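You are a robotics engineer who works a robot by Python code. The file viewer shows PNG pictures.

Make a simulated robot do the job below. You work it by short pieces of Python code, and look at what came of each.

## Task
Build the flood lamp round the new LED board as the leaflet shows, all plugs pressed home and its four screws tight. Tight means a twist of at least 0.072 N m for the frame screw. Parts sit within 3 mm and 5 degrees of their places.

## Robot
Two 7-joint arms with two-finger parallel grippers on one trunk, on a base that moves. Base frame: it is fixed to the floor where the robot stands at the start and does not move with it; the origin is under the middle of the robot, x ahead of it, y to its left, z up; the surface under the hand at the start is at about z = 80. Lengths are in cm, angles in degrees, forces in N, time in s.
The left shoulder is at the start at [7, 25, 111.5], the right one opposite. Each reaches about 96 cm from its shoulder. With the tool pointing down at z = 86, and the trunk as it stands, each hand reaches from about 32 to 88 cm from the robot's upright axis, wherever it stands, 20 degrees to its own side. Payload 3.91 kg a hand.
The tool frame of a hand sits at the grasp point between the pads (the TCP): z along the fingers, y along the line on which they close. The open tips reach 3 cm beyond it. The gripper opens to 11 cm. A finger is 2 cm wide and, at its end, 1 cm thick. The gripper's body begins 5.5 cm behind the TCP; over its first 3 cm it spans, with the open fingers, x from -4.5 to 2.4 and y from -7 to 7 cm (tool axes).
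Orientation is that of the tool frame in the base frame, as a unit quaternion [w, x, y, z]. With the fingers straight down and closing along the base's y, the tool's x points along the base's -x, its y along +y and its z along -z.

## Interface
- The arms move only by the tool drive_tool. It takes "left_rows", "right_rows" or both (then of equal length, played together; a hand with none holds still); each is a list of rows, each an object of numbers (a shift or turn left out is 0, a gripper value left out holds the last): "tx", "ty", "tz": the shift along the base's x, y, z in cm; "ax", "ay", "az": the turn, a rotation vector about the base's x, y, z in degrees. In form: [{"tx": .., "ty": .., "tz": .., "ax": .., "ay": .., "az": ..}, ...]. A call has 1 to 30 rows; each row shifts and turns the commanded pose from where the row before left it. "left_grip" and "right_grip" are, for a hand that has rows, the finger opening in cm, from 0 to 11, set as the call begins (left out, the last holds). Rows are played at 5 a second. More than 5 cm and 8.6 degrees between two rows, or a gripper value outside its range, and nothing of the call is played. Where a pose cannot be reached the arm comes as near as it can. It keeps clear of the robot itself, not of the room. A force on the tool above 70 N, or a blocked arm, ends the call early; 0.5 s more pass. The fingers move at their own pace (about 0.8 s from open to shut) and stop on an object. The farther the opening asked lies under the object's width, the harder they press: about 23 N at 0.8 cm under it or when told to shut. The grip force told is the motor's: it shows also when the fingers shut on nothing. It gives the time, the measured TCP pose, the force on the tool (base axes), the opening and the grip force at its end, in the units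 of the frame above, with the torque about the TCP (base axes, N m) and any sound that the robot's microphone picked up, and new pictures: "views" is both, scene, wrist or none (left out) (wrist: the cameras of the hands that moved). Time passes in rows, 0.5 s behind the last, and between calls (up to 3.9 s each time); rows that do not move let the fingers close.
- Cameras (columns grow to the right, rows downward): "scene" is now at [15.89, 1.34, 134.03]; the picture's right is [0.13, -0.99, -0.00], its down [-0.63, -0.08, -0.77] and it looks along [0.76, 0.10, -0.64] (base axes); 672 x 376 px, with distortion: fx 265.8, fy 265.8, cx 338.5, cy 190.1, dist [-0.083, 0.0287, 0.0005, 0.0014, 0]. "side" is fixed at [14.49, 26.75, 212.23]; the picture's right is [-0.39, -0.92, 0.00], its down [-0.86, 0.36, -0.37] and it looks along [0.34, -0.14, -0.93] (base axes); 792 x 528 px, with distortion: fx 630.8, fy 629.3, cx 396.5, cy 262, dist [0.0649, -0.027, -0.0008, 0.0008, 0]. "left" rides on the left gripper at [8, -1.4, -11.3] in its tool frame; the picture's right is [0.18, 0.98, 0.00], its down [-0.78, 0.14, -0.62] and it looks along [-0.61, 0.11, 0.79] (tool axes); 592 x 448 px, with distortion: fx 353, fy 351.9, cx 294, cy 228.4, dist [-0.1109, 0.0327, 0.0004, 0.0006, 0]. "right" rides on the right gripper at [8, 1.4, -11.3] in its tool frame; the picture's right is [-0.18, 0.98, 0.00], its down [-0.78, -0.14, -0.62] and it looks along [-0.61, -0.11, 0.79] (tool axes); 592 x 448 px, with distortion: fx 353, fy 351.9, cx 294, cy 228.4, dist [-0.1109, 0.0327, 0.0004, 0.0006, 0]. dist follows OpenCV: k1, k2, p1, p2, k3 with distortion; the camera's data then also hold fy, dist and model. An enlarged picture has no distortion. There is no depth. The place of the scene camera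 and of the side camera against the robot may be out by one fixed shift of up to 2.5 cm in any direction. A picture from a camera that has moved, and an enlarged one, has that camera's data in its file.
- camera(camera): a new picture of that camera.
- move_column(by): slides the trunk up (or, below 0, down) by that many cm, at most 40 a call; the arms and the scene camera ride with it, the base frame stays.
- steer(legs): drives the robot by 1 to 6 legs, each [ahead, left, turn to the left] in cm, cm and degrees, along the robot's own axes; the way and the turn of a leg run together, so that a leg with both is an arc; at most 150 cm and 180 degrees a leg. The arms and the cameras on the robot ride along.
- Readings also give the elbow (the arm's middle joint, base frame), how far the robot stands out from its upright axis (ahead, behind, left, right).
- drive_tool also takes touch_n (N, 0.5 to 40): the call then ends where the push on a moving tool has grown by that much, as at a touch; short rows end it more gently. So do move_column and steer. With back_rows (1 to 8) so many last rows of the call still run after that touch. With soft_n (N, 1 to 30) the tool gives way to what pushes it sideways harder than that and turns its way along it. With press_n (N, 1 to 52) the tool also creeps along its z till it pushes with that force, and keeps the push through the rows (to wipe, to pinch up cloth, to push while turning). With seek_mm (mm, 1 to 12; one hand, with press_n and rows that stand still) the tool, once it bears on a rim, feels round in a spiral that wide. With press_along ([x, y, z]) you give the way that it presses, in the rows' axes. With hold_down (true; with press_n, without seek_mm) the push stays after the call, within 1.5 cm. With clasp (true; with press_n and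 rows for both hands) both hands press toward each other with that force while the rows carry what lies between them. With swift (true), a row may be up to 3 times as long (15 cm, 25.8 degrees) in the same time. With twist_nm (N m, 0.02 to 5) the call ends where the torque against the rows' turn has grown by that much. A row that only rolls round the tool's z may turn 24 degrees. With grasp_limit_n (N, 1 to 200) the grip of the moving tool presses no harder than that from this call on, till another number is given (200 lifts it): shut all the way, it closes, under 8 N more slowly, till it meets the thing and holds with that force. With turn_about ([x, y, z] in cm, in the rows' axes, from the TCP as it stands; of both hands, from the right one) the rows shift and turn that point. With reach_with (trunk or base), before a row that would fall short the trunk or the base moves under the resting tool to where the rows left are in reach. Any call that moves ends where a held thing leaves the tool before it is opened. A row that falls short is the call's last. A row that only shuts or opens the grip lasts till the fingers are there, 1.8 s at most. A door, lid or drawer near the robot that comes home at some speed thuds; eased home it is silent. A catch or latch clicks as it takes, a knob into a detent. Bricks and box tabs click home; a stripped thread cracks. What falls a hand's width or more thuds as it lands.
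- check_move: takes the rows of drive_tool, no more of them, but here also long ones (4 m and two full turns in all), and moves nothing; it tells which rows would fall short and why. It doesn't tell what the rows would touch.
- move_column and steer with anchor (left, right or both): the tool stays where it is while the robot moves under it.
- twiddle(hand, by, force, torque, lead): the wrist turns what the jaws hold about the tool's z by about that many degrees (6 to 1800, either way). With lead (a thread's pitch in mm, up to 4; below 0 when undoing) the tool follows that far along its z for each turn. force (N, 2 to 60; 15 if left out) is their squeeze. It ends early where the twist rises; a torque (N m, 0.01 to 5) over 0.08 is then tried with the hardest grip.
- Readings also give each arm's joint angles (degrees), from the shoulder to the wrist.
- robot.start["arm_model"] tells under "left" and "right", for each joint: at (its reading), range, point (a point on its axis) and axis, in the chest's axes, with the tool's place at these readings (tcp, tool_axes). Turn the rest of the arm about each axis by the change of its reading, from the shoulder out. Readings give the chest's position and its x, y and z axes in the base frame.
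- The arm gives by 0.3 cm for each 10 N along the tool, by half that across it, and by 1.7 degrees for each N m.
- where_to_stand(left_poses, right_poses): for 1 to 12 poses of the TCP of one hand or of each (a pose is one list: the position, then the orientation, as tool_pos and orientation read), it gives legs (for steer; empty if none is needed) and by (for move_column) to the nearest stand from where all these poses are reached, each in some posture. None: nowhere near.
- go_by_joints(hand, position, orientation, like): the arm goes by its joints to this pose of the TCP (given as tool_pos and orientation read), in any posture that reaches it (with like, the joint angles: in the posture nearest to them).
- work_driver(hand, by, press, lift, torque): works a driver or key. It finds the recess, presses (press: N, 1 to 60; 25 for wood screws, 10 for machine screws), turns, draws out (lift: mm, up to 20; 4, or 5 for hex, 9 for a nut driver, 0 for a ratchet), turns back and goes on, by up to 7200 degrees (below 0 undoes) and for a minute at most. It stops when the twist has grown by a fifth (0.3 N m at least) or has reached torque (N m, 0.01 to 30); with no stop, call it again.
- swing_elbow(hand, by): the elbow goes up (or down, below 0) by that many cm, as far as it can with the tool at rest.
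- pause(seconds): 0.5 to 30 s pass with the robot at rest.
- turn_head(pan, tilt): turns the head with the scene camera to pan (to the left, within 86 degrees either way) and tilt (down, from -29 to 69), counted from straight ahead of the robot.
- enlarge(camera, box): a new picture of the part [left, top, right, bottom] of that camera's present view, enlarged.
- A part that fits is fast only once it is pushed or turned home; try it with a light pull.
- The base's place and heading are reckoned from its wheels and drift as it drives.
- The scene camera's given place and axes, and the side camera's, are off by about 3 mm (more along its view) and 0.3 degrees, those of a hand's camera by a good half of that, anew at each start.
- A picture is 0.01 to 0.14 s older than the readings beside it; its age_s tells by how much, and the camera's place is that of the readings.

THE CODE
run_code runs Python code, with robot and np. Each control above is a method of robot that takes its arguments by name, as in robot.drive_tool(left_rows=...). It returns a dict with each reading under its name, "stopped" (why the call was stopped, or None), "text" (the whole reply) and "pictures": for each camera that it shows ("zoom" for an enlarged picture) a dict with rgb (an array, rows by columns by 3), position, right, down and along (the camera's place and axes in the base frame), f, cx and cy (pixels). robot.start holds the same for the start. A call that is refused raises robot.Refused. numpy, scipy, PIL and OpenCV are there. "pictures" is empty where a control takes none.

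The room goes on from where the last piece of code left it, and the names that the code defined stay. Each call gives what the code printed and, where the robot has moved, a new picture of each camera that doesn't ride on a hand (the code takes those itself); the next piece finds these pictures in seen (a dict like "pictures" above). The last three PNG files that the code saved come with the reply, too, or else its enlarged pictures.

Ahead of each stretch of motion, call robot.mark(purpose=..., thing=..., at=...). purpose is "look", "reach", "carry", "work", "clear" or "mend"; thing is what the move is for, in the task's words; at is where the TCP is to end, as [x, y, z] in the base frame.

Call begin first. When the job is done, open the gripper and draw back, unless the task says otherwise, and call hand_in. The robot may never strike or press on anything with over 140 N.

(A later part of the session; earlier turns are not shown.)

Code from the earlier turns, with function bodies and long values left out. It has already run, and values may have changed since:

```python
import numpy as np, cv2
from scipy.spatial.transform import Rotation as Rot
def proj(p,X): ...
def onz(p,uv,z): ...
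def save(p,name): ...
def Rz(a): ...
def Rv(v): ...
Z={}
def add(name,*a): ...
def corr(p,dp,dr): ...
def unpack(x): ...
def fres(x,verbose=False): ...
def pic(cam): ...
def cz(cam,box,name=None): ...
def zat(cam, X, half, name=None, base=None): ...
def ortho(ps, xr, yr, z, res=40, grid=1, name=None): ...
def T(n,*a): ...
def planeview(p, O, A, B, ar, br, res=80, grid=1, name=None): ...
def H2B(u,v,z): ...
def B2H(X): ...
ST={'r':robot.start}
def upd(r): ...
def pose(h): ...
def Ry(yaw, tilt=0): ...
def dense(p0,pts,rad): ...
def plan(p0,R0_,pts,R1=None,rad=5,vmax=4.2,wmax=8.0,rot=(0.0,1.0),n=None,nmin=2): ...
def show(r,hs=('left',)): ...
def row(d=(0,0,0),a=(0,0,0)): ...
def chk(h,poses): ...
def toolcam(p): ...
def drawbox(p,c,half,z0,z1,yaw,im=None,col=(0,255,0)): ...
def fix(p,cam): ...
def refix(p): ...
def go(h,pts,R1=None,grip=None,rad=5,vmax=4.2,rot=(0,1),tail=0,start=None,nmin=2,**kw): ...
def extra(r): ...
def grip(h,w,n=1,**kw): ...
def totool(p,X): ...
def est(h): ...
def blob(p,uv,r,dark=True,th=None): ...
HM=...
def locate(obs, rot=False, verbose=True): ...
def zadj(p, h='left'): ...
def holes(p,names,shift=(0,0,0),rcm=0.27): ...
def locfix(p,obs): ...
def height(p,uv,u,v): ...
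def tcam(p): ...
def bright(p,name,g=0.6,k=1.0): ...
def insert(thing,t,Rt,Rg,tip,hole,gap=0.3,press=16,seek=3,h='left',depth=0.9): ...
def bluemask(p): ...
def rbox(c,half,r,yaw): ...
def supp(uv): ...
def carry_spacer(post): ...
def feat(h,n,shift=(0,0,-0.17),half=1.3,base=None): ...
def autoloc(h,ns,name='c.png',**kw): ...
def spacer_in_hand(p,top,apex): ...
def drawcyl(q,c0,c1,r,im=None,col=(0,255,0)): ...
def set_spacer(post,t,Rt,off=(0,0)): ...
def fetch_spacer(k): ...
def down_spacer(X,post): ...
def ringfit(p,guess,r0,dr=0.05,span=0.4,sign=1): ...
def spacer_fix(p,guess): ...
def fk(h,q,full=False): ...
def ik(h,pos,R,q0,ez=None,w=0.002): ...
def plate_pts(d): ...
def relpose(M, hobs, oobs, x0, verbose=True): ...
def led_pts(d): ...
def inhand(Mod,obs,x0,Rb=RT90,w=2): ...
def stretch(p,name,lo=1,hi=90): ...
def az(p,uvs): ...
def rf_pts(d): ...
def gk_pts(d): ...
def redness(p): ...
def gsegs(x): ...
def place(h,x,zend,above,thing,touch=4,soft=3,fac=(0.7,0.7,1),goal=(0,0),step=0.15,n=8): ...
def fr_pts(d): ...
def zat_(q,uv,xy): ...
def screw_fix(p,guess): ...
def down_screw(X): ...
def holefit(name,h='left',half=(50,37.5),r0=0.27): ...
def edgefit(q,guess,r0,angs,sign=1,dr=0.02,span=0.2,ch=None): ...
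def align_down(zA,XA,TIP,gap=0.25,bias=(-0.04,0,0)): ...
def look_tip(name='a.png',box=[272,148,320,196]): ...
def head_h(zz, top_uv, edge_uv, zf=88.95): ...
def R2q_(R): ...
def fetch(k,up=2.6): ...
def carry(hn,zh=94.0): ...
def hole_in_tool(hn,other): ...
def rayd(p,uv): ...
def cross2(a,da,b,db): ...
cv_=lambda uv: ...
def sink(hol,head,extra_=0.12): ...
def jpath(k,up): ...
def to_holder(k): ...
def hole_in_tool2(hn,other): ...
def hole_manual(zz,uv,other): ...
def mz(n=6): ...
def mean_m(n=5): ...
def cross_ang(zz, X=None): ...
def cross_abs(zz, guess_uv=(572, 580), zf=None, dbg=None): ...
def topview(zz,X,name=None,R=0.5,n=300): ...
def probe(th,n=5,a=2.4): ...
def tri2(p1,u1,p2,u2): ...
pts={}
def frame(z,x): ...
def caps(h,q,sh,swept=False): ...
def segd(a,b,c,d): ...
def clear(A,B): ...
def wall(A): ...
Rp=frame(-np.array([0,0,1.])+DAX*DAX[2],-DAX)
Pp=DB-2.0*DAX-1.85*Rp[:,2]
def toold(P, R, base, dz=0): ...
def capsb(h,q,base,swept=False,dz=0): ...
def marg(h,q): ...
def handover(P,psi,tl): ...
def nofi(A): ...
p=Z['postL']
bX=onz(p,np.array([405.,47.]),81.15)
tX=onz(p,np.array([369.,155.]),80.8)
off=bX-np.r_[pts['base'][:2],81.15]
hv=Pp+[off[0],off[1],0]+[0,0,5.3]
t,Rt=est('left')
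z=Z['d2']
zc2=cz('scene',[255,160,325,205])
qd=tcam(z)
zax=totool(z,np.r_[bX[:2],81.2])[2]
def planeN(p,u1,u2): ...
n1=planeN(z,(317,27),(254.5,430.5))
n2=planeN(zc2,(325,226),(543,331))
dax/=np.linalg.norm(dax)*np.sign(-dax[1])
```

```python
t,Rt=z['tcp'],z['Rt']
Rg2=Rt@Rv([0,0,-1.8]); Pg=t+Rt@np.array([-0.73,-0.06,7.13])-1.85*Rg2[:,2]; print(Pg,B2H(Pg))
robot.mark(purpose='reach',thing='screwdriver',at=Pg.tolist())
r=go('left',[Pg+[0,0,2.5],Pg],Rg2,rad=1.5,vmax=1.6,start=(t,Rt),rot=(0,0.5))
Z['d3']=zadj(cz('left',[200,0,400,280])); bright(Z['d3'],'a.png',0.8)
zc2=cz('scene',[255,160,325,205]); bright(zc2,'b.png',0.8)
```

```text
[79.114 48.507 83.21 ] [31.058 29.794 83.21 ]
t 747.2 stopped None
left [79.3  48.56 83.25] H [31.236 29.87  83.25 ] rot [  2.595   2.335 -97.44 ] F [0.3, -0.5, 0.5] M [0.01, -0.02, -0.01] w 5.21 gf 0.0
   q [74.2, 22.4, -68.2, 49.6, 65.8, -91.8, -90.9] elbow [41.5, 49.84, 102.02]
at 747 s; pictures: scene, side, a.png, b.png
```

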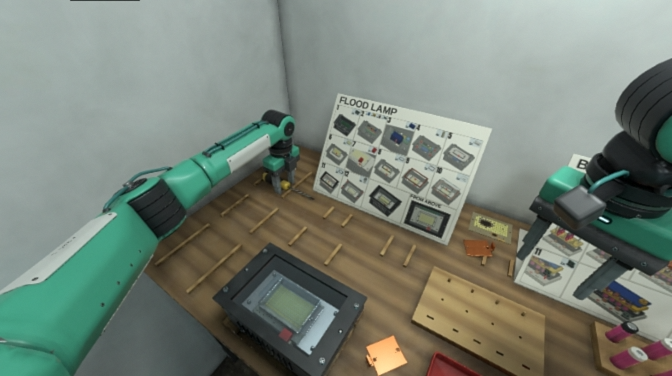

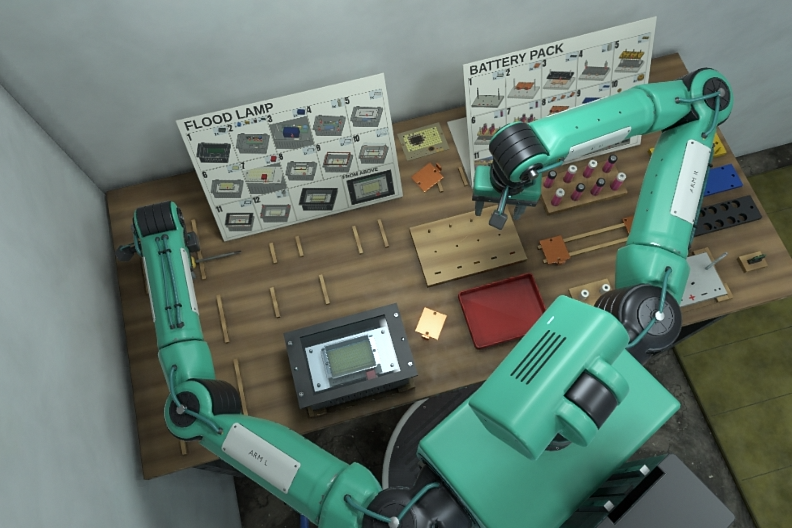

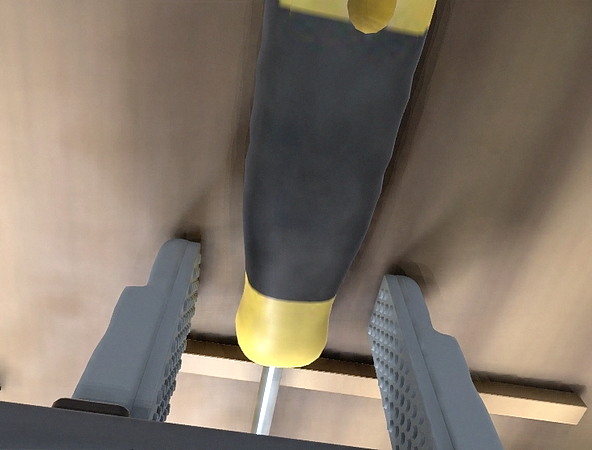

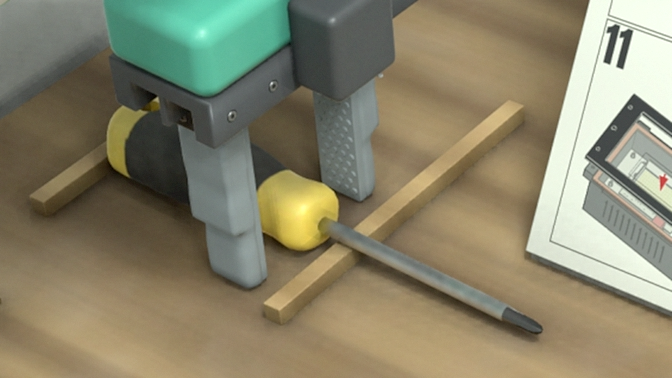

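```python
r=grip('left',0,2)
t,Rt=est('left'); PICK=(t.copy(),Rt.copy()); Z['d4']=zadj(cz('left',[200,0,400,280])); bright(Z['d4'],'b.png',0.8)
robot.mark(purpose='carry',thing='screwdriver',at=(t+[-1.5,0,6]).tolist())
r=go('left',[t+[0,0,3],t+[-1.5,0,6]],None,rad=2,vmax=2,start=(t,Rt))
Z['d5']=zadj(cz('left',[200,0,400,280])); bright(Z['d5'],'a.png',0.8)
zc2=cz('scene',[255,140,325,195]); bright(zc2,'c.png',0.8)
```

```text
t 748.0 stopped None
left [79.34 48.6  83.15] H [31.27  29.914 83.15 ] rot [  2.462   2.333 -97.194] F [0.0, 0.4, -0.7] M [-0.01, -0.02, 0.0] w 2.65 gf 22.7
   q [74.2, 22.4, -68.2, 49.4, 65.7, -91.8, -90.8] elbow [41.5, 49.84, 102.02]
  * left_mean force : [0.04, 0.03, 0.11]
  * right_mean force : [-0.09, -0.04, -0.11]
t 749.7 stopped None
left [77.86 48.44 89.27] H [29.822 29.57  89.27 ] rot [  2.462   2.333 -97.194] F [0.4, 0.5, -1.2] M [0.0, -0.01, 0.0] w 2.65 gf 22.9
   q [77.7, 26.0, -67.9, 56.8, 68.4, -97.5, -87.5] elbow [40.56, 51.71, 104.31]
at 750 s; pictures: scene, side, b.png, a.png, c.png
```

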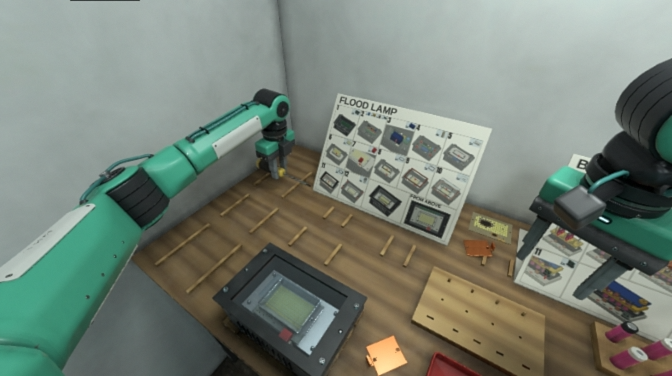

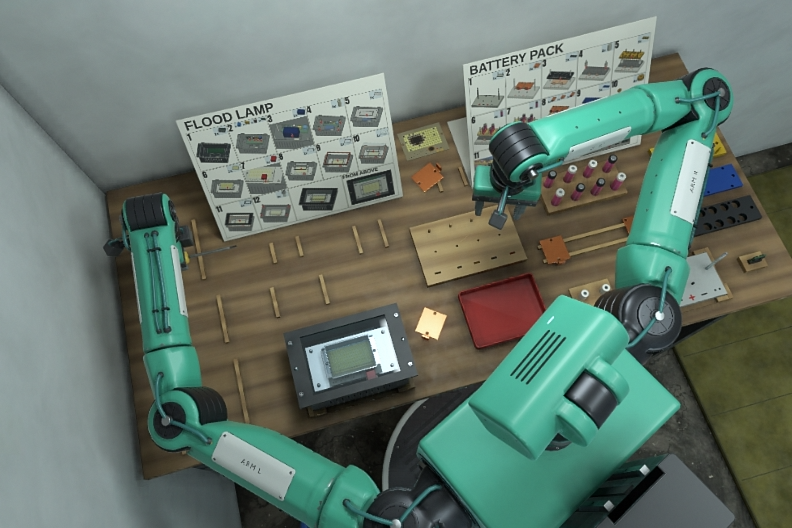

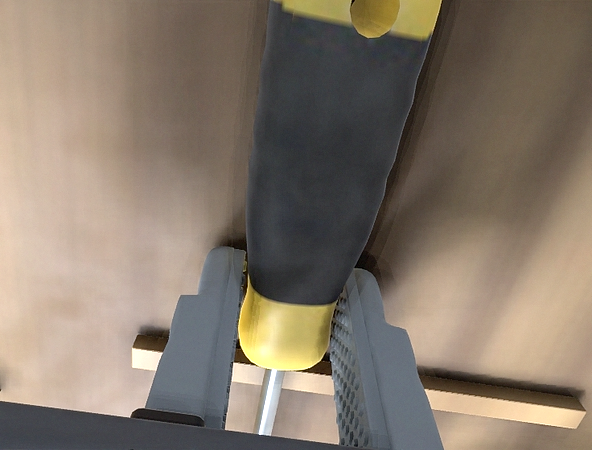

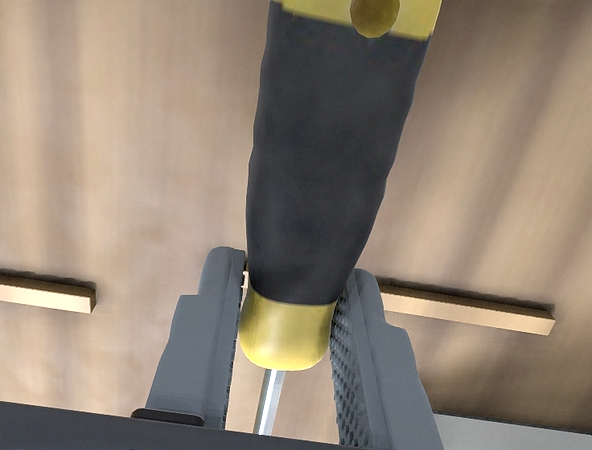

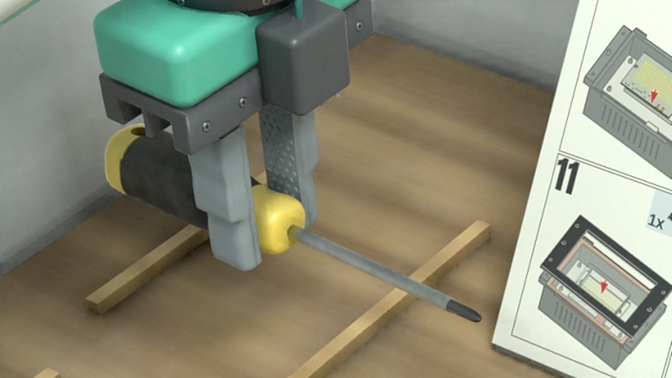

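```python
def rows_from(poses):
    return [row(np.asarray(b[0])-a[0],Rot.from_matrix(b[1]@a[1].T).as_rotvec(degrees=True)) for a,b in zip(poses[:-1],poses[1:])]
def path_pts(p0,pts,n,rad=5):
    rs=plan(p0,np.eye(3),pts,None,rad=rad,n=n); return np.vstack([p0,p0+np.cumsum([[r_['tx'],r_['ty'],r_['tz']] for r_ in rs],0)])
def ease(n,a=0,b=1):
    k=np.arange(n)+.5; e=min(3,n/2.); w=np.minimum(1,np.minimum(k,n-k)/e+0.05); u=np.r_[0,np.cumsum(w)]/w.sum(); return np.clip((u-a)/(b-a),0,1)
def slerp(Ra,Rb,s): return Rv(Rot.from_matrix(Rb@Ra.T).as_rotvec(degrees=True)*s)@Ra
def swing(Ra,Rb,dyaw,sy,st):
    # yaw by dyaw about the vertical (share sy) while the tilt changes (share st)
    return Rv([0,0,dyaw*sy])@slerp(Ra,Rv([0,0,-dyaw])@Rb,st)
PL_,RL_,PR_,RR_=handover((65,17,103),82,42); dH=RR_[:,2]
t,Rt=est('left'); tr,Rr=est('right'); n=30
PsL=path_pts(t,[np.array([67,38,99.]),PL_],n,rad=8); sy=ease(n,0.1,1); st=ease(n,0.45,1)
posesL=[(PsL[i],swing(Rt,RL_,179,sy[i],st[i])) for i in range(n+1)]
PRpre=PR_-11*dH; PsR=path_pts(tr,[PRpre],n); sr=ease(n,0.2,1)
posesR=[(tr+(PRpre-tr)*sr[i],slerp(Rr,RR_,sr[i])) for i in range(n+1)]
rowsL,rowsR=rows_from(posesL),rows_from(posesR); print(max(np.linalg.norm([x['ax'],x['ay'],x['az']]) for x in rowsL))
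ql=np.array(ST['r']['left_joint angles']); qr=np.array(ST['r']['right_joint angles']); z0=np.zeros(3)
for i in range(0,n+1,3):
    ql,e,_=ik('left',*posesL[i],ql); qr,e2,_=ik('right',*posesR[i],qr); P_,R_=posesL[i]
    tipP,butt=P_+R_@[-12,0,1.85],P_+R_@[7.5,0,1.85]; A=caps('left',ql,z0)+[('drv',tipP,butt,1.7)]
    print(i,np.round(ql),round(e,2),'tip',np.round(B2H(tipP)),wall(A),clear(A,caps('right',qr,z0)),np.round(qr))
print(robot.check_move(left_rows=rowsL,right_rows=rowsR)['text'])
```

```text
7.743029338971213
0 [ 78.  25. -68.  55.  68. -97. -88.] 0.0 tip [30. 18. 87.] (5.7, 'cam') (38.0, 'up', 'up') [105.  60. -79. 134. -67. 102. -57.]
3 [ 78.  27. -68.  61.  69. -99. -85.] 0.0 tip [28. 16. 88.] (7.2, 'cam') (38.0, 'up', 'up') [105.  60. -79. 134. -67. 102. -57.]
6 [  77.   29.  -65.   70.   70. -104.  -65.] 0.0 tip [29. 14. 90.] (7.5, 'el') (38.0, 'up', 'up') [105.  60. -79. 134. -67. 102. -57.]
9 [  76.   30.  -62.   77.   71. -109.  -38.] 0.0 tip [31. 13. 93.] (7.1, 'el') (38.0, 'up', 'up') [105.  60. -77. 133. -69.  99. -59.]
12 [  75.   30.  -59.   83.   73. -114.  -11.] 0.0 tip [32. 13. 95.] (7.3, 'el') (36.6, 'bo', 'bo') [104.  60. -76. 132. -71.  94. -63.]
15 [  80.   29.  -65.   85.   82. -115.   18.] 0.0 tip [33. 13. 96.] (7.5, 'el') (31.5, 'bo', 'bo') [102.  59. -74. 131. -73.  88. -66.]
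18 [  86.   26.  -73.   82.   95. -115.   45.] 0.0 tip [32. 14. 95.] (8.7, 'el') (26.1, 'cam', 'bo') [100.  59. -73. 129. -75.  82. -70.]
21 [  85.   23.  -72.   79.  104. -114.   70.] 0.0 tip [29. 13. 95.] (10.2, 'el') (20.0, 'cam', 'fi') [ 99.  58. -72. 128. -77.  76. -73.]
24 [  83.   23.  -69.   80.  112. -107.   95.] 0.0 tip [26. 11. 94.] (10.2, 'el') (13.5, 'drv', 'fi') [ 96.  57. -71. 127. -79.  70. -77.]
27 [ 80.  25. -66.  87. 115. -93. 117.] 0.0 tip [23.  7. 94.] (9.2, 'el') (6.2, 'drv', 'fi') [ 94.  56. -70. 125. -80.  64. -80.]
30 [ 79.  27. -65.  92. 113. -83. 130.] 0.0 tip [21.  4. 94.] (8.4, 'el') (3.0, 'drv', 'fi') [ 93.  56. -69. 124. -81.  60. -83.]
every row is in reach
at 750 s; pictures: scene, side
```

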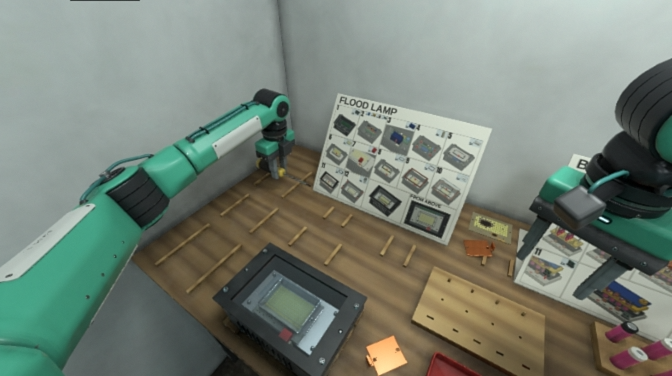

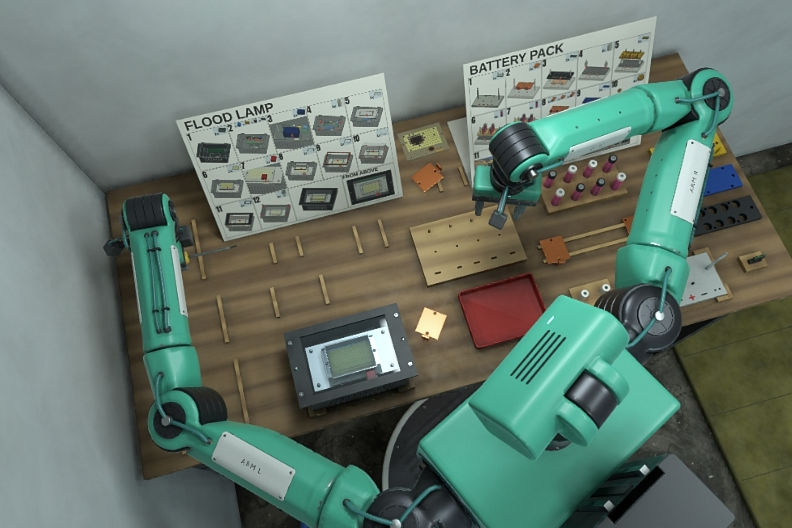

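```python
robot.mark(purpose='carry',thing='screwdriver',at=PL_.tolist())
r=upd(robot.drive_tool(left_rows=rowsL,right_rows=rowsR)); show(r,('left','right')); extra(r)
Z['hL']=zadj(pic('left')); bright(Z['hL'],'a.png',0.8); Z['hR']=zadj(pic('right'),'right'); bright(Z['hR'],'b.png',0.8)
```

```text
t 756.8 stopped None
left [ 65.1   17.03 102.86] H [ 21.1    -3.191 102.86 ] rot [-29.16   34.763  77.93 ] F [1.0, -0.1, 0.3] M [0.02, 0.01, -0.01] w 2.65 gf 23.3
   q [92.9, 30.3, -85.1, 92.8, 127.0, -71.8, 123.3] elbow [39.23, 54.27, 113.32]
right [ 63.15   3.94 112.69] H [ 20.806 -16.423 112.69 ] rot [48.062 -3.543 -7.676] F [0.8, -0.2, -1.1] M [0.01, 0.01, 0.01] w 6.05 gf 0.1
   q [92.8, 55.6, -68.3, 124.9, -81.2, 60.8, -81.7] elbow [58.12, -44.85, 113.08]
at 757 s; pictures: scene, side, a.png, b.png
```

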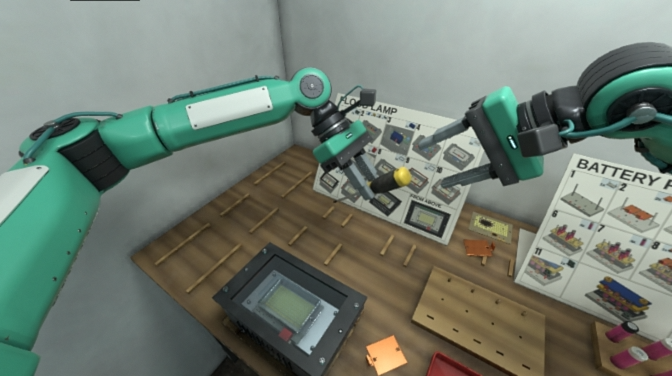

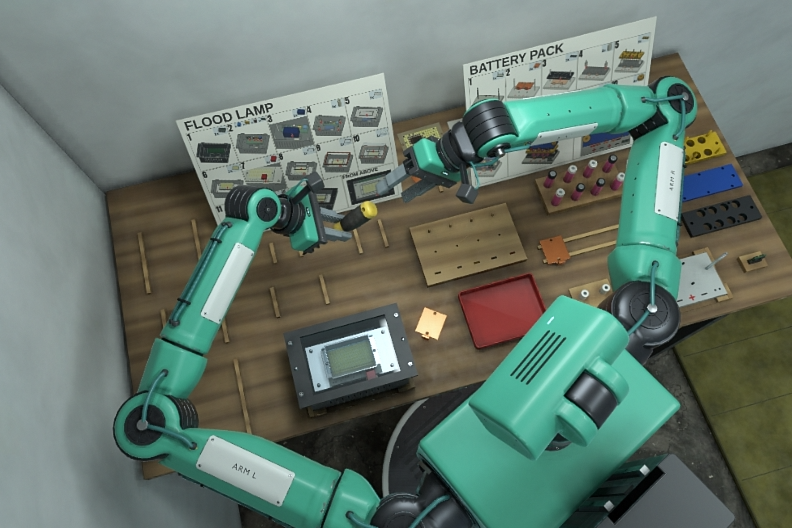

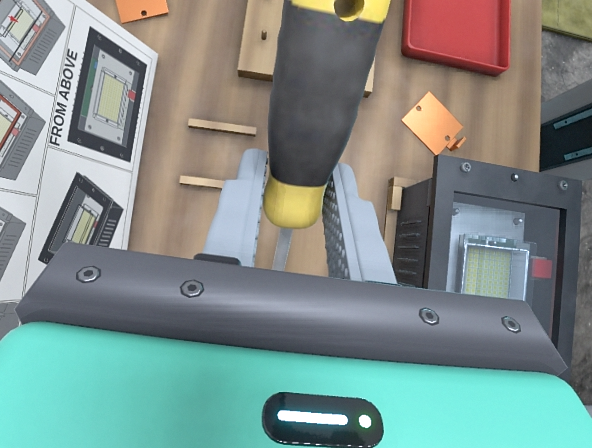

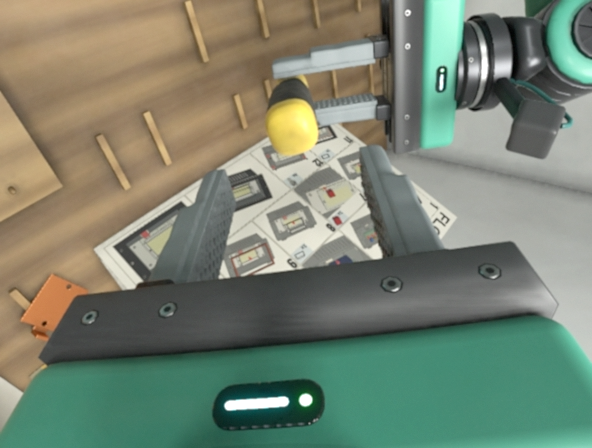

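```python
Z['hR2']=zadj(cz('right',[220,20,380,170]),'right'); zr=Z['hR2']
Z['hL2']=zadj(cz('left',[200,0,400,280])); zl=Z['hL2']
def drawdrv(p,O,d,im=None,col=(0,255,0)):
    # O: shank base, d: unit toward the tip
    im=(np.clip(p['rgb']/255.,0,1)**0.8*255).astype(np.uint8) if im is None else im
    e1=np.cross(d,[0,0,1.]) if abs(d[2])<0.9 else np.cross(d,[1.,0,0]); e1/=np.linalg.norm(e1); e2=np.cross(d,e1); a=np.radians(np.arange(0,360,10))[:,None]
    for s,r_ in ((-8.7,1.66),(-4.7,1.65),(-2.45,1.27),(-0.75,1.32),(0,0.3),(8.6,0.3),(10.2,0.08)):
        uv=proj(p,O+d*s+r_*(np.cos(a)*e1+np.sin(a)*e2)); cv2.polylines(im,[np.round(uv*16).astype(np.int32)],True,col,1,cv2.LINE_AA,4)
    return im
tl,Rl=est('left'); O=tl+Rl@[-1.75,0,1.85]; d=-Rl[:,0]
save(drawdrv(zr,O,d),'a.png'); save(drawdrv(zl,O,d),'b.png')
zc3=cz('scene',[335,150,425,215]); save(drawdrv(zc3,O,d),'c.png')
```

```text
at 757 s; pictures: a.png, b.png, c.png
```

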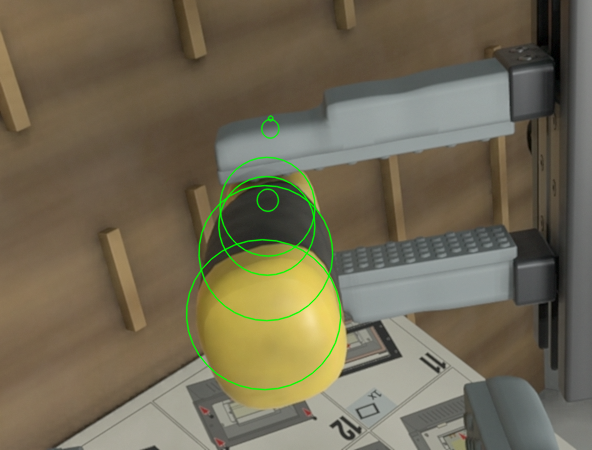

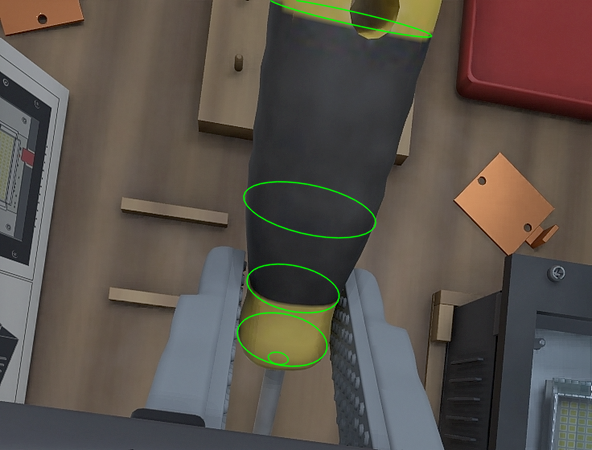

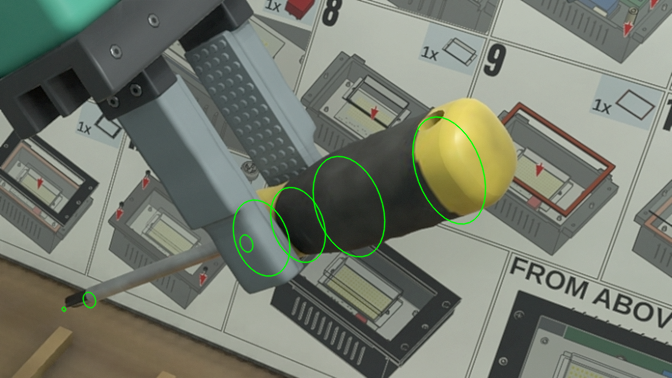

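```python
ql_=tcam(zl); pp=[]
for a,b in (((269,14),(431,40)),((254,120),(407,143)),((246,195),(381,215)),((249,282),(342,295)),((239,335),(330,345)),((263,380),(283,382)),((257,428),(275,430))):
    A,B=onz(ql_,np.array(a,float),1.75),onz(ql_,np.array(b,float),1.75); pp.append((A+B)/2); print((A+B)/2,round(np.linalg.norm(A-B),2))
pp=np.array(pp); cf=np.polyfit(pp[:,0],pp[:,1],1); print(cf,np.degrees(cf[0]))
dl=-np.array([1,cf[0],0]); dl/=np.linalg.norm(dl); Ol=np.array([-1.75,np.polyval(cf,-1.75),1.73])
O=tl+Rl@Ol; d=Rl@dl
tr,Rr=est('right'); RRg=frame(d,RR_[:,0]); PRg=O-7.0*d
print('in right tool',(O-7.0*d-tr)@Rr,d@Rr)
print(robot.check_move(right_rows=plan(tr,Rr,[PRg],RRg,vmax=2.0))['text'])
robot.mark(purpose='reach',thing='screwdriver',at=PRg.tolist())
r=go('right',[PRg-6.5*d,PRg],RRg,rad=2,vmax=2.0,rot=(0,0.4),start=(tr,Rr),grip=5.2)
zr=zadj(cz('right',[200,20,400,220]),'right'); zl=zadj(cz('left',[200,0,400,280]))
save(drawdrv(zr,O,d),'a.png'); save(drawdrv(zl,O,d),'b.png'); zc3=cz('scene',[335,130,445,215]); save(zc3,'c.png')
```

```text
[6.781 0.041 1.75 ] 3.33
[4.772 0.107 1.75 ] 3.49
[3.051 0.082 1.75 ] 3.34
[0.706 0.077 1.75 ] 2.55
[-1.01   0.081  1.75 ] 2.65
[-2.578 -0.006  1.75 ] 0.62
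[-4.632  0.1    1.75 ] 0.6
[0.001 0.068] 0.04192788325960959
in right tool [ 0.127 -0.211 11.169] [0.004 0.003 1.   ]
every row is in reach
t 759.1 stopped None
right [ 64.1   12.11 104.93] H [ 20.724  -8.198 104.93 ] rot [48.063 -3.425 -7.676] F [-0.8, 0.6, 0.0] M [0.01, 0.03, -0.03] w 5.23 gf 0.0
   q [85.1, 44.6, -75.0, 121.6, -98.4, 54.8, -75.1] elbow [62.51, -38.45, 110.17]
at 759 s; pictures: scene, side, a.png, b.png, c.png
```

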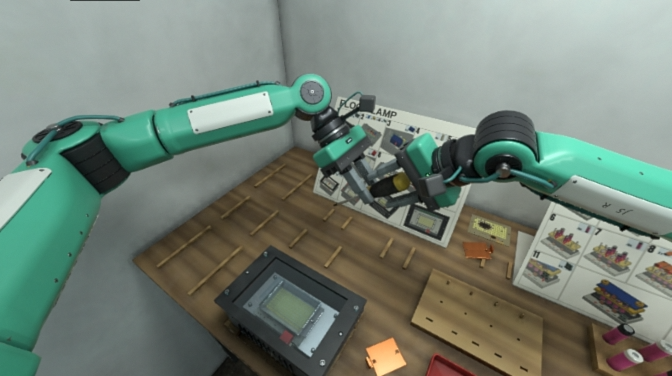

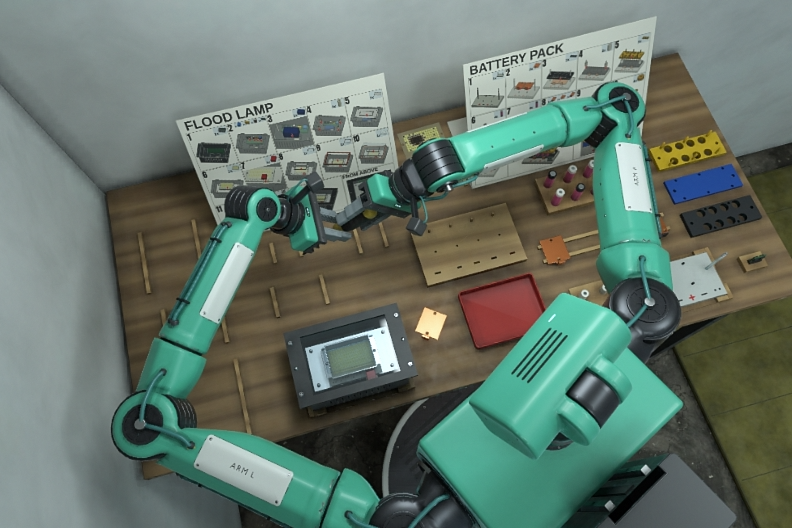

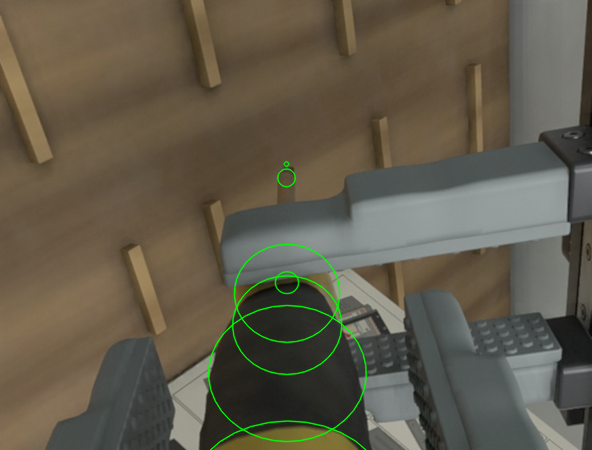

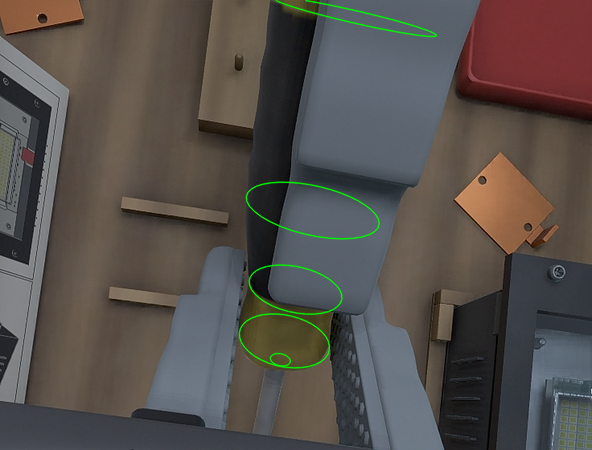

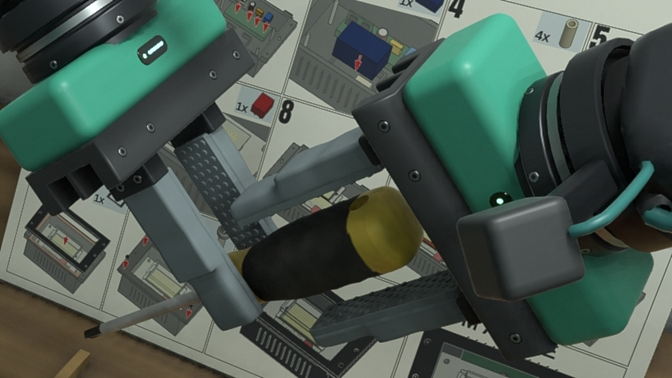

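```python
ql_=tcam(zl)
for a,b,zf in (((284,180),(401,200),-1.6),((269,280),(372,295),-1.5),((316,5),(478,0),-2.3),((298,150),(420,170),-2.2)):
    A,B=onz(ql_,np.array(a,float),zf),onz(ql_,np.array(b,float),zf); print((A+B)/2,round(abs(A[1]-B[1]),2))
zt=cz('right',[270,75,325,135]); qt=tcam(zt); bright(zt,'a.png',0.6)
print(proj(qt,np.array([0,0,17.2])),proj(qt,np.array([0.1,0,17.2])),proj(qt,np.array([0,0.1,17.2])))
```

```text
[ 4.641  0.124 -1.6  ] 2.12
[ 2.607  0.179 -1.5  ] 2.12
[ 7.48   0.102 -2.3  ] 2.13
[ 5.357  0.166 -2.2  ] 2.01
[270.084  97.089] [268.443  87.67 ] [279.139  95.384]
at 759 s; pictures: a.png
```

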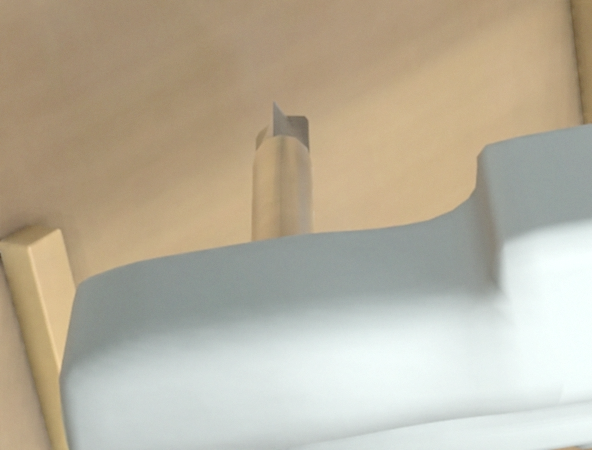

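```python
robot.mark(purpose='reach',thing='screwdriver',at=PRg.tolist())
r=upd(robot.drive_tool(right_rows=[row()]*3,right_grip=0,grasp_limit_n=200)); show(r,('left','right')); extra(r)
HO=dict(L=est('left'),R=est('right'))
assert r['right_grip_width']>2.8
robot.mark(purpose='clear',thing='screwdriver',at=HO['L'][0].tolist())
r=upd(robot.drive_tool(left_rows=[row()]*2,left_grip=4.8)); show(r,('left','right')); extra(r)
zt=cz('right',[270,75,325,135]); qt=tcam(zt); bright(zt,'a.png',0.6)
zc3=cz('scene',[335,130,445,215]); save(zc3,'c.png')
```

```text
t 760.7 stopped None
left [ 65.07  17.01 102.85] H [ 21.072  -3.215 102.85 ] rot [-29.288  34.636  77.932] F [-1.2, -1.6, -1.0] M [0.01, -0.06, 0.06] w 2.65 gf 23.2
   q [92.2, 30.5, -85.6, 93.3, 126.3, -70.9, 123.2] elbow [39.17, 54.33, 113.57]
right [ 64.19  12.06 104.96] H [ 20.82   -8.236 104.96 ] rot [48.065 -3.425 -7.558] F [2.3, 2.7, 0.3] M [0.0, 0.03, -0.13] w 2.91 gf 23.2
   q [85.0, 44.6, -74.9, 121.5, -98.3, 54.7, -75.5] elbow [62.2, -38.14, 110.21]
  * left_mean force : [-1.08, -0.34, -0.66]
  * right_mean force : [0.92, 0.42, -0.2]
t 761.4 stopped None
left [ 65.11  17.04 102.86] H [ 21.108  -3.18  102.86 ] rot [-29.411  34.631  77.919] F [-0.6, 0.3, -0.3] M [-0.02, 0.0, 0.01] w 4.76 gf 0.0
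   q [92.1, 30.6, -85.5, 93.3, 126.3, -70.8, 123.1] elbow [39.21, 54.53, 113.82]
right [ 64.18  11.87 104.87] H [ 20.834  -8.426 104.87 ] rot [48.069 -3.425 -7.323] F [1.0, -0.5, 0.6] M [-0.03, -0.02, -0.01] w 2.91 gf 22.7
   q [85.0, 44.7, -74.9, 121.5, -98.0, 54.6, -75.9] elbow [62.28, -38.35, 110.24]
  * left_mean force : [-0.14, -0.61, -0.17]
  * right_mean force : [0.34, 0.54, 0.0]
at 761 s; pictures: scene, side, a.png, c.png
```

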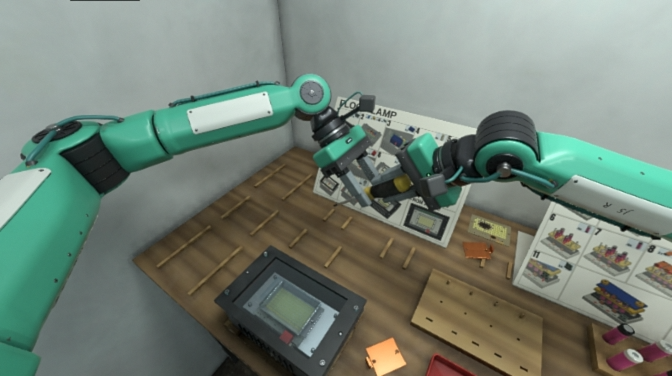

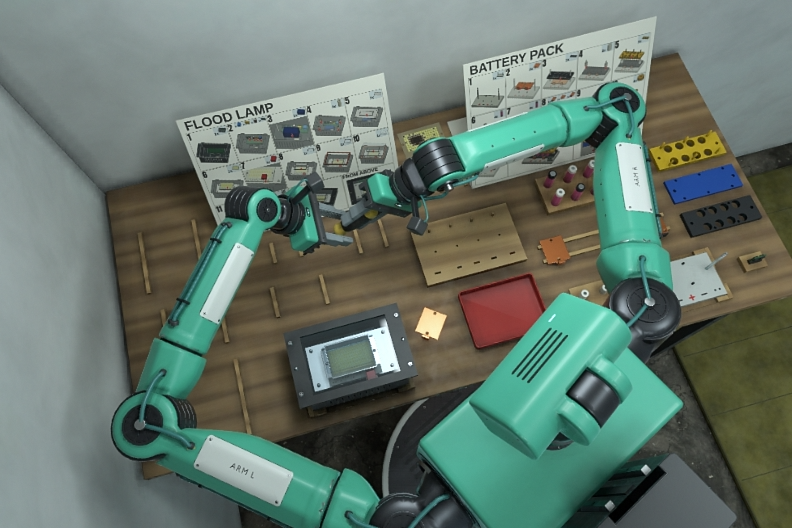

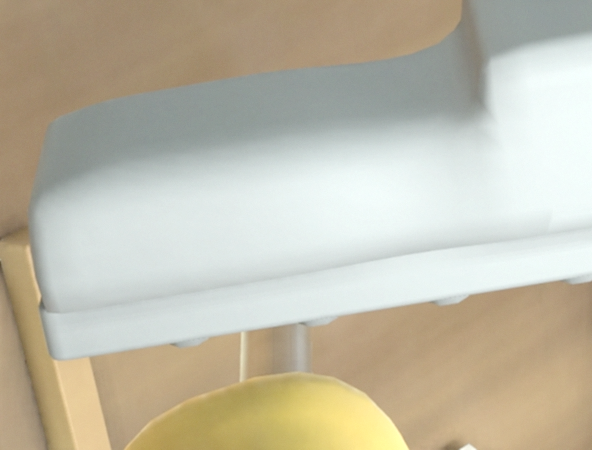

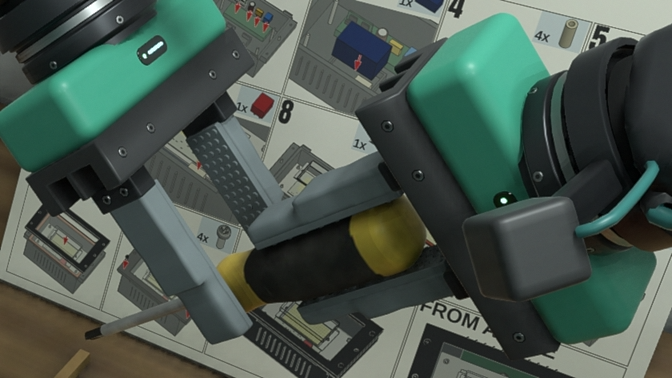

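```python
ql0=np.array(ST['r']['left_joint angles']); qr0=np.array(ST['r']['right_joint angles']); z0=np.zeros(3)
QR={}
for hn in ('FR','FL','NL','NR'):
    qq,e,el=ik('right',H2B(HM['h'+hn][0],HM['h'+hn][1],106.8),Ry(-30),np.array([100,0,-80,90,-80,100,-30.]),ez=116); QR[hn]=qq; print(hn,np.round(qq),round(e,3),el)
for Pk in ((74,32,96),(75,34,92),(76,36,92),(74,37,91),(72,36,90)):
    for ez in (None,102):
        qk,e,el=ik('left',np.array(Pk,float),RL_,ql0,ez=ez); A=caps('left',qk,z0)
        print(Pk,np.round(B2H(Pk)),np.round(qk),round(e,2),np.round(el),wall(A),[clear(caps('right',QR[hn],z0,True),A) for hn in ('FL','NL')])
```

```text
FR [ 95.  17. -72. 120. -76. 105. -28.] 0.0 [ 65.79  -19.774 116.029]
FL [ 95. -10. -75.  80. -88. 105. -42.] 0.0 [ 60.392  -1.566 116.071]
NL [ 95. -17. -74.  85. -86. 105. -29.] 0.0 [ 57.543   2.665 116.07 ]
NR [ 94.   5. -69. 126. -74. 104.  -9.] 0.0 [ 64.48  -11.369 116.049]
(74, 32, 96) [28. 13. 96.] [ 86.  29. -86.  64. 127. -84.  97.] 0.0 [ 40.  54. 110.] (7.2, 'el') [(4.4, 'cam', 'fo'), (1.0, 'cam', 'up')]
(74, 32, 96) [28. 13. 96.] [ 73.  25. -59.  64. 107. -96. 103.] 0.0 [ 40.  52. 102.] (9.3, 'el') [(6.5, 'cam', 'fo'), (3.6, 'bo', 'up')]
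(75, 34, 92) [29. 15. 92.] [ 83.  28. -86.  59. 127. -85.  92.] 0.0 [ 40.  53. 108.] (7.9, 'el') [(6.5, 'cam', 'fo'), (1.5, 'cam', 'up')]
(75, 34, 92) [29. 15. 92.] [ 73.  26. -64.  59. 109. -94.  97.] 0.0 [ 40.  52. 102.] (9.3, 'el') [(8.6, 'bo', 'fo'), (3.6, 'bo', 'up')]
(76, 36, 92) [30. 17. 92.] [ 83.  27. -86.  53. 127. -87.  89.] 0.0 [ 41.  52. 108.] (8.5, 'el') [(5.8, 'cam', 'el'), (1.1, 'cam', 'up')]
(76, 36, 92) [30. 17. 92.] [ 73.  24. -61.  53. 107. -96.  93.] 0.0 [ 41.  51. 102.] (9.7, 'wr') [(8.7, 'cam', 'el'), (3.1, 'bo', 'up')]
(74, 37, 91) [27. 18. 91.] [ 82.  30. -86.  58. 127. -86.  89.] 0.0 [ 39.  54. 108.] (6.8, 'el') [(8.1, 'cam', 'fo'), (2.3, 'cam', 'up')]
(74, 37, 91) [27. 18. 91.] [ 73.  28. -65.  58. 110. -94.  94.] 0.0 [ 39.  53. 102.] (8.1, 'el') [(10.1, 'cam', 'fo'), (4.5, 'bo', 'up')]
(72, 36, 90) [26. 16. 90.] [ 81.  33. -87.  65. 126. -83.  92.] 0.0 [ 38.  56. 107.] (5.6, 'el') [(8.8, 'cam', 'fo'), (3.3, 'cam', 'up')]
(72, 36, 90) [26. 16. 90.] [ 72.  32. -69.  65. 113. -90.  96.] 0.0 [ 37.  55. 102.] (6.7, 'el') [(10.6, 'bo', 'fo'), (5.4, 'cam', 'up')]
at 761 s; pictures: none, as the robot has not moved
```

```python
tl,Rl=est('left'); tr,Rr=est('right'); n=20
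PARK=np.array([72,37,91.])
PsL=path_pts(tl,[tl-7.5*Rl[:,2],np.array([70,32,100.]),PARK],n,rad=4)
RD0=Ry(-8); hovR=H2B(5.18,-10.85,109.3)+[off[0],off[1],0]
sr=ease(n,0.17,1); posesR=[(tr+(hovR-tr)*sr[i]+[0,0,1.0*np.sin(np.pi*sr[i])],slerp(Rr,RD0,sr[i])) for i in range(n+1)]; posesL=[(p_,Rl) for p_ in PsL]
ql=ql0.copy(); qr=qr0.copy()
for i in range(0,n+1,2):
    ql,e,_=ik('left',*posesL[i],ql); qr,e2,_=ik('right',*posesR[i],qr); P_,R_=posesR[i]; tipP=P_+17.2*R_[:,2]
    print(i,np.round(B2H(tipP),1),clear(caps('left',ql,z0),caps('right',qr,z0)+[('drv',P_,tipP,1.0)]),wall(caps('left',ql,z0)))
rowsL,rowsR=rows_from(posesL),rows_from(posesR); print(robot.check_move(left_rows=rowsL,right_rows=rowsR)['text'])
robot.mark(purpose='carry',thing='screwdriver',at=hovR.tolist())
r=upd(robot.drive_tool(left_rows=rowsL,right_rows=rowsR)); show(r,('left','right')); extra(r)
bright(pic('right'),'a.png',0.7); zt=zadj(cz('right',[260,60,335,125]),'right'); bright(zt,'b.png',0.7)
```

```text
0 [21.   4.5 93.5] (-2.7, 'fi', 'drv') (6.8, 'el')
2 [21.   4.5 93.5] (-1.7, 'fi', 'drv') (6.6, 'el')
4 [21.   4.5 93.5] (1.5, 'fi', 'drv') (6.1, 'el')
6 [19.1  3.  93.1] (4.9, 'fi', 'drv') (5.5, 'el')
8 [16.8  1.1 92.8] (7.7, 'fi', 'drv') (5.1, 'el')
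10 [14.6 -0.9 92.6] (11.3, 'fi', 'drv') (4.8, 'el')
12 [12.3 -3.1 92.4] (15.5, 'fi', 'drv') (4.8, 'el')
14 [10.1 -5.3 92.2] (19.8, 'fi', 'drv') (4.8, 'el')
16 [ 7.9 -7.6 92. ] (23.8, 'cam', 'bo') (5.0, 'el')
18 [ 5.7 -9.8 92.1] (22.4, 'up', 'cam') (5.3, 'el')
20 [  4.9 -10.7  92.1] (21.5, 'up', 'cam') (5.5, 'el')
every row is in reach
t 766.6 stopped None
left [71.88 36.93 91.06] H [25.332 17.401 91.06 ] rot [-29.546  34.641  78.069] F [-0.4, -0.1, -0.3] M [-0.02, -0.01, 0.01] w 4.76 gf 0.1
   q [82.5, 34.3, -86.5, 65.4, 126.4, -84.0, 92.1] elbow [36.78, 56.01, 107.83]
right [ 48.03  11.79 109.33] H [  4.821 -10.529 109.33 ] rot [ 0.344 -0.229 -8.147] F [-0.4, -0.7, -0.8] M [-0.02, 0.02, 0.0] w 2.91 gf 23.2
   q [107.9, 19.1, -79.9, 118.8, -67.9, 95.2, -52.4] elbow [63.96, -21.72, 124.61]
at 767 s; pictures: scene, side, a.png, b.png
```

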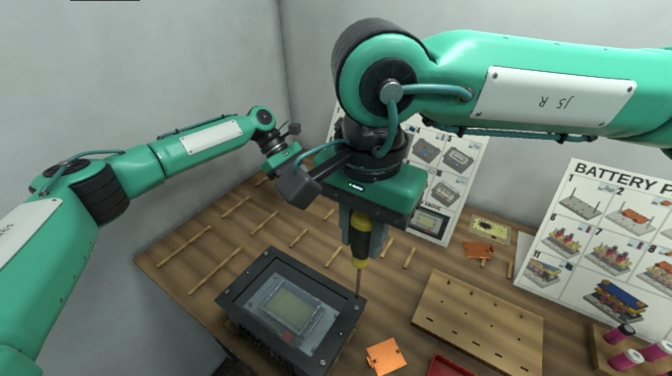

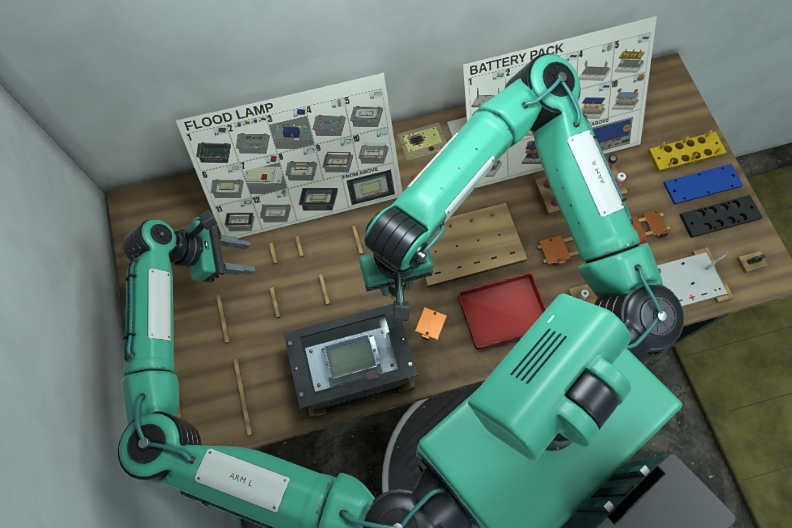

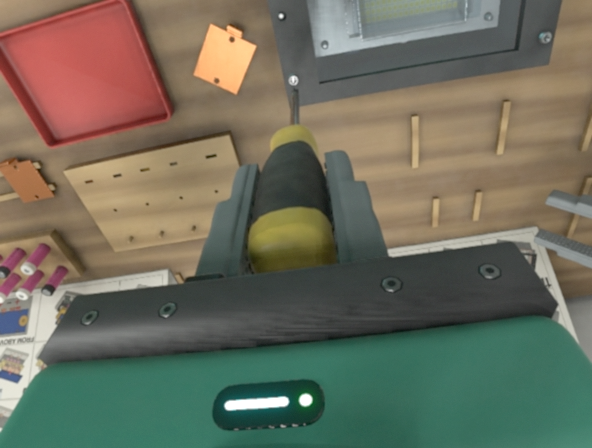

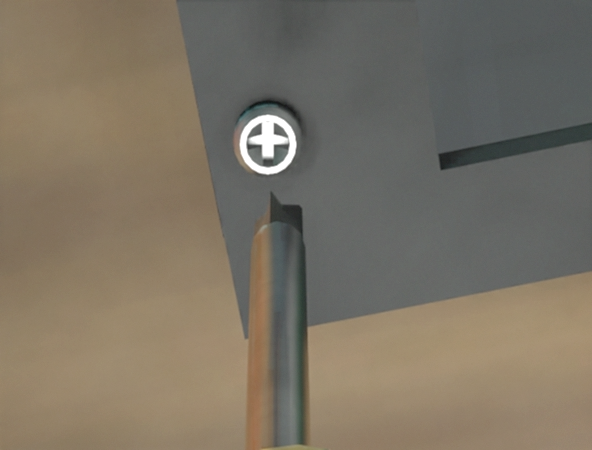

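```python
zc4=cz('scene',[335,280,380,318]); bright(zc4,'a.png',0.6)
qt=tcam(zt)
Xs,s=ringfit(zt,onz(zt,np.array([268.,143.]),89.27),0.32,0.04,span=0.1,sign=-1); print('screw',onz(zt,np.array([268.,143.]),89.27),totool(zt,onz(zt,np.array([268.,143.]),89.27)))
for uv,zz_ in (((277,248),15.6),((277.5,440),7.6)): print(onz(qt,np.array(uv,float),zz_))
print(proj(qt,np.array([[0,0,15.6],[0,0,17.2],[0,0,7.0]])))
im=(np.clip(zt['rgb']/255.,0,1)**0.7*255).astype(np.uint8); save(cv2.resize(im[90:290,180:380],None,fx=4,fy=4,interpolation=cv2.INTER_CUBIC),'b.png')
```

```text
screw [48.198 11.734 89.27 ] [-0.169 -0.083 20.119]
[-0.131  0.028 15.6  ]
[0.728 0.164 7.6  ]
[[272.503 236.697]
 [272.321 195.035]
 [273.887 552.895]]
at 767 s; pictures: a.png, b.png
```

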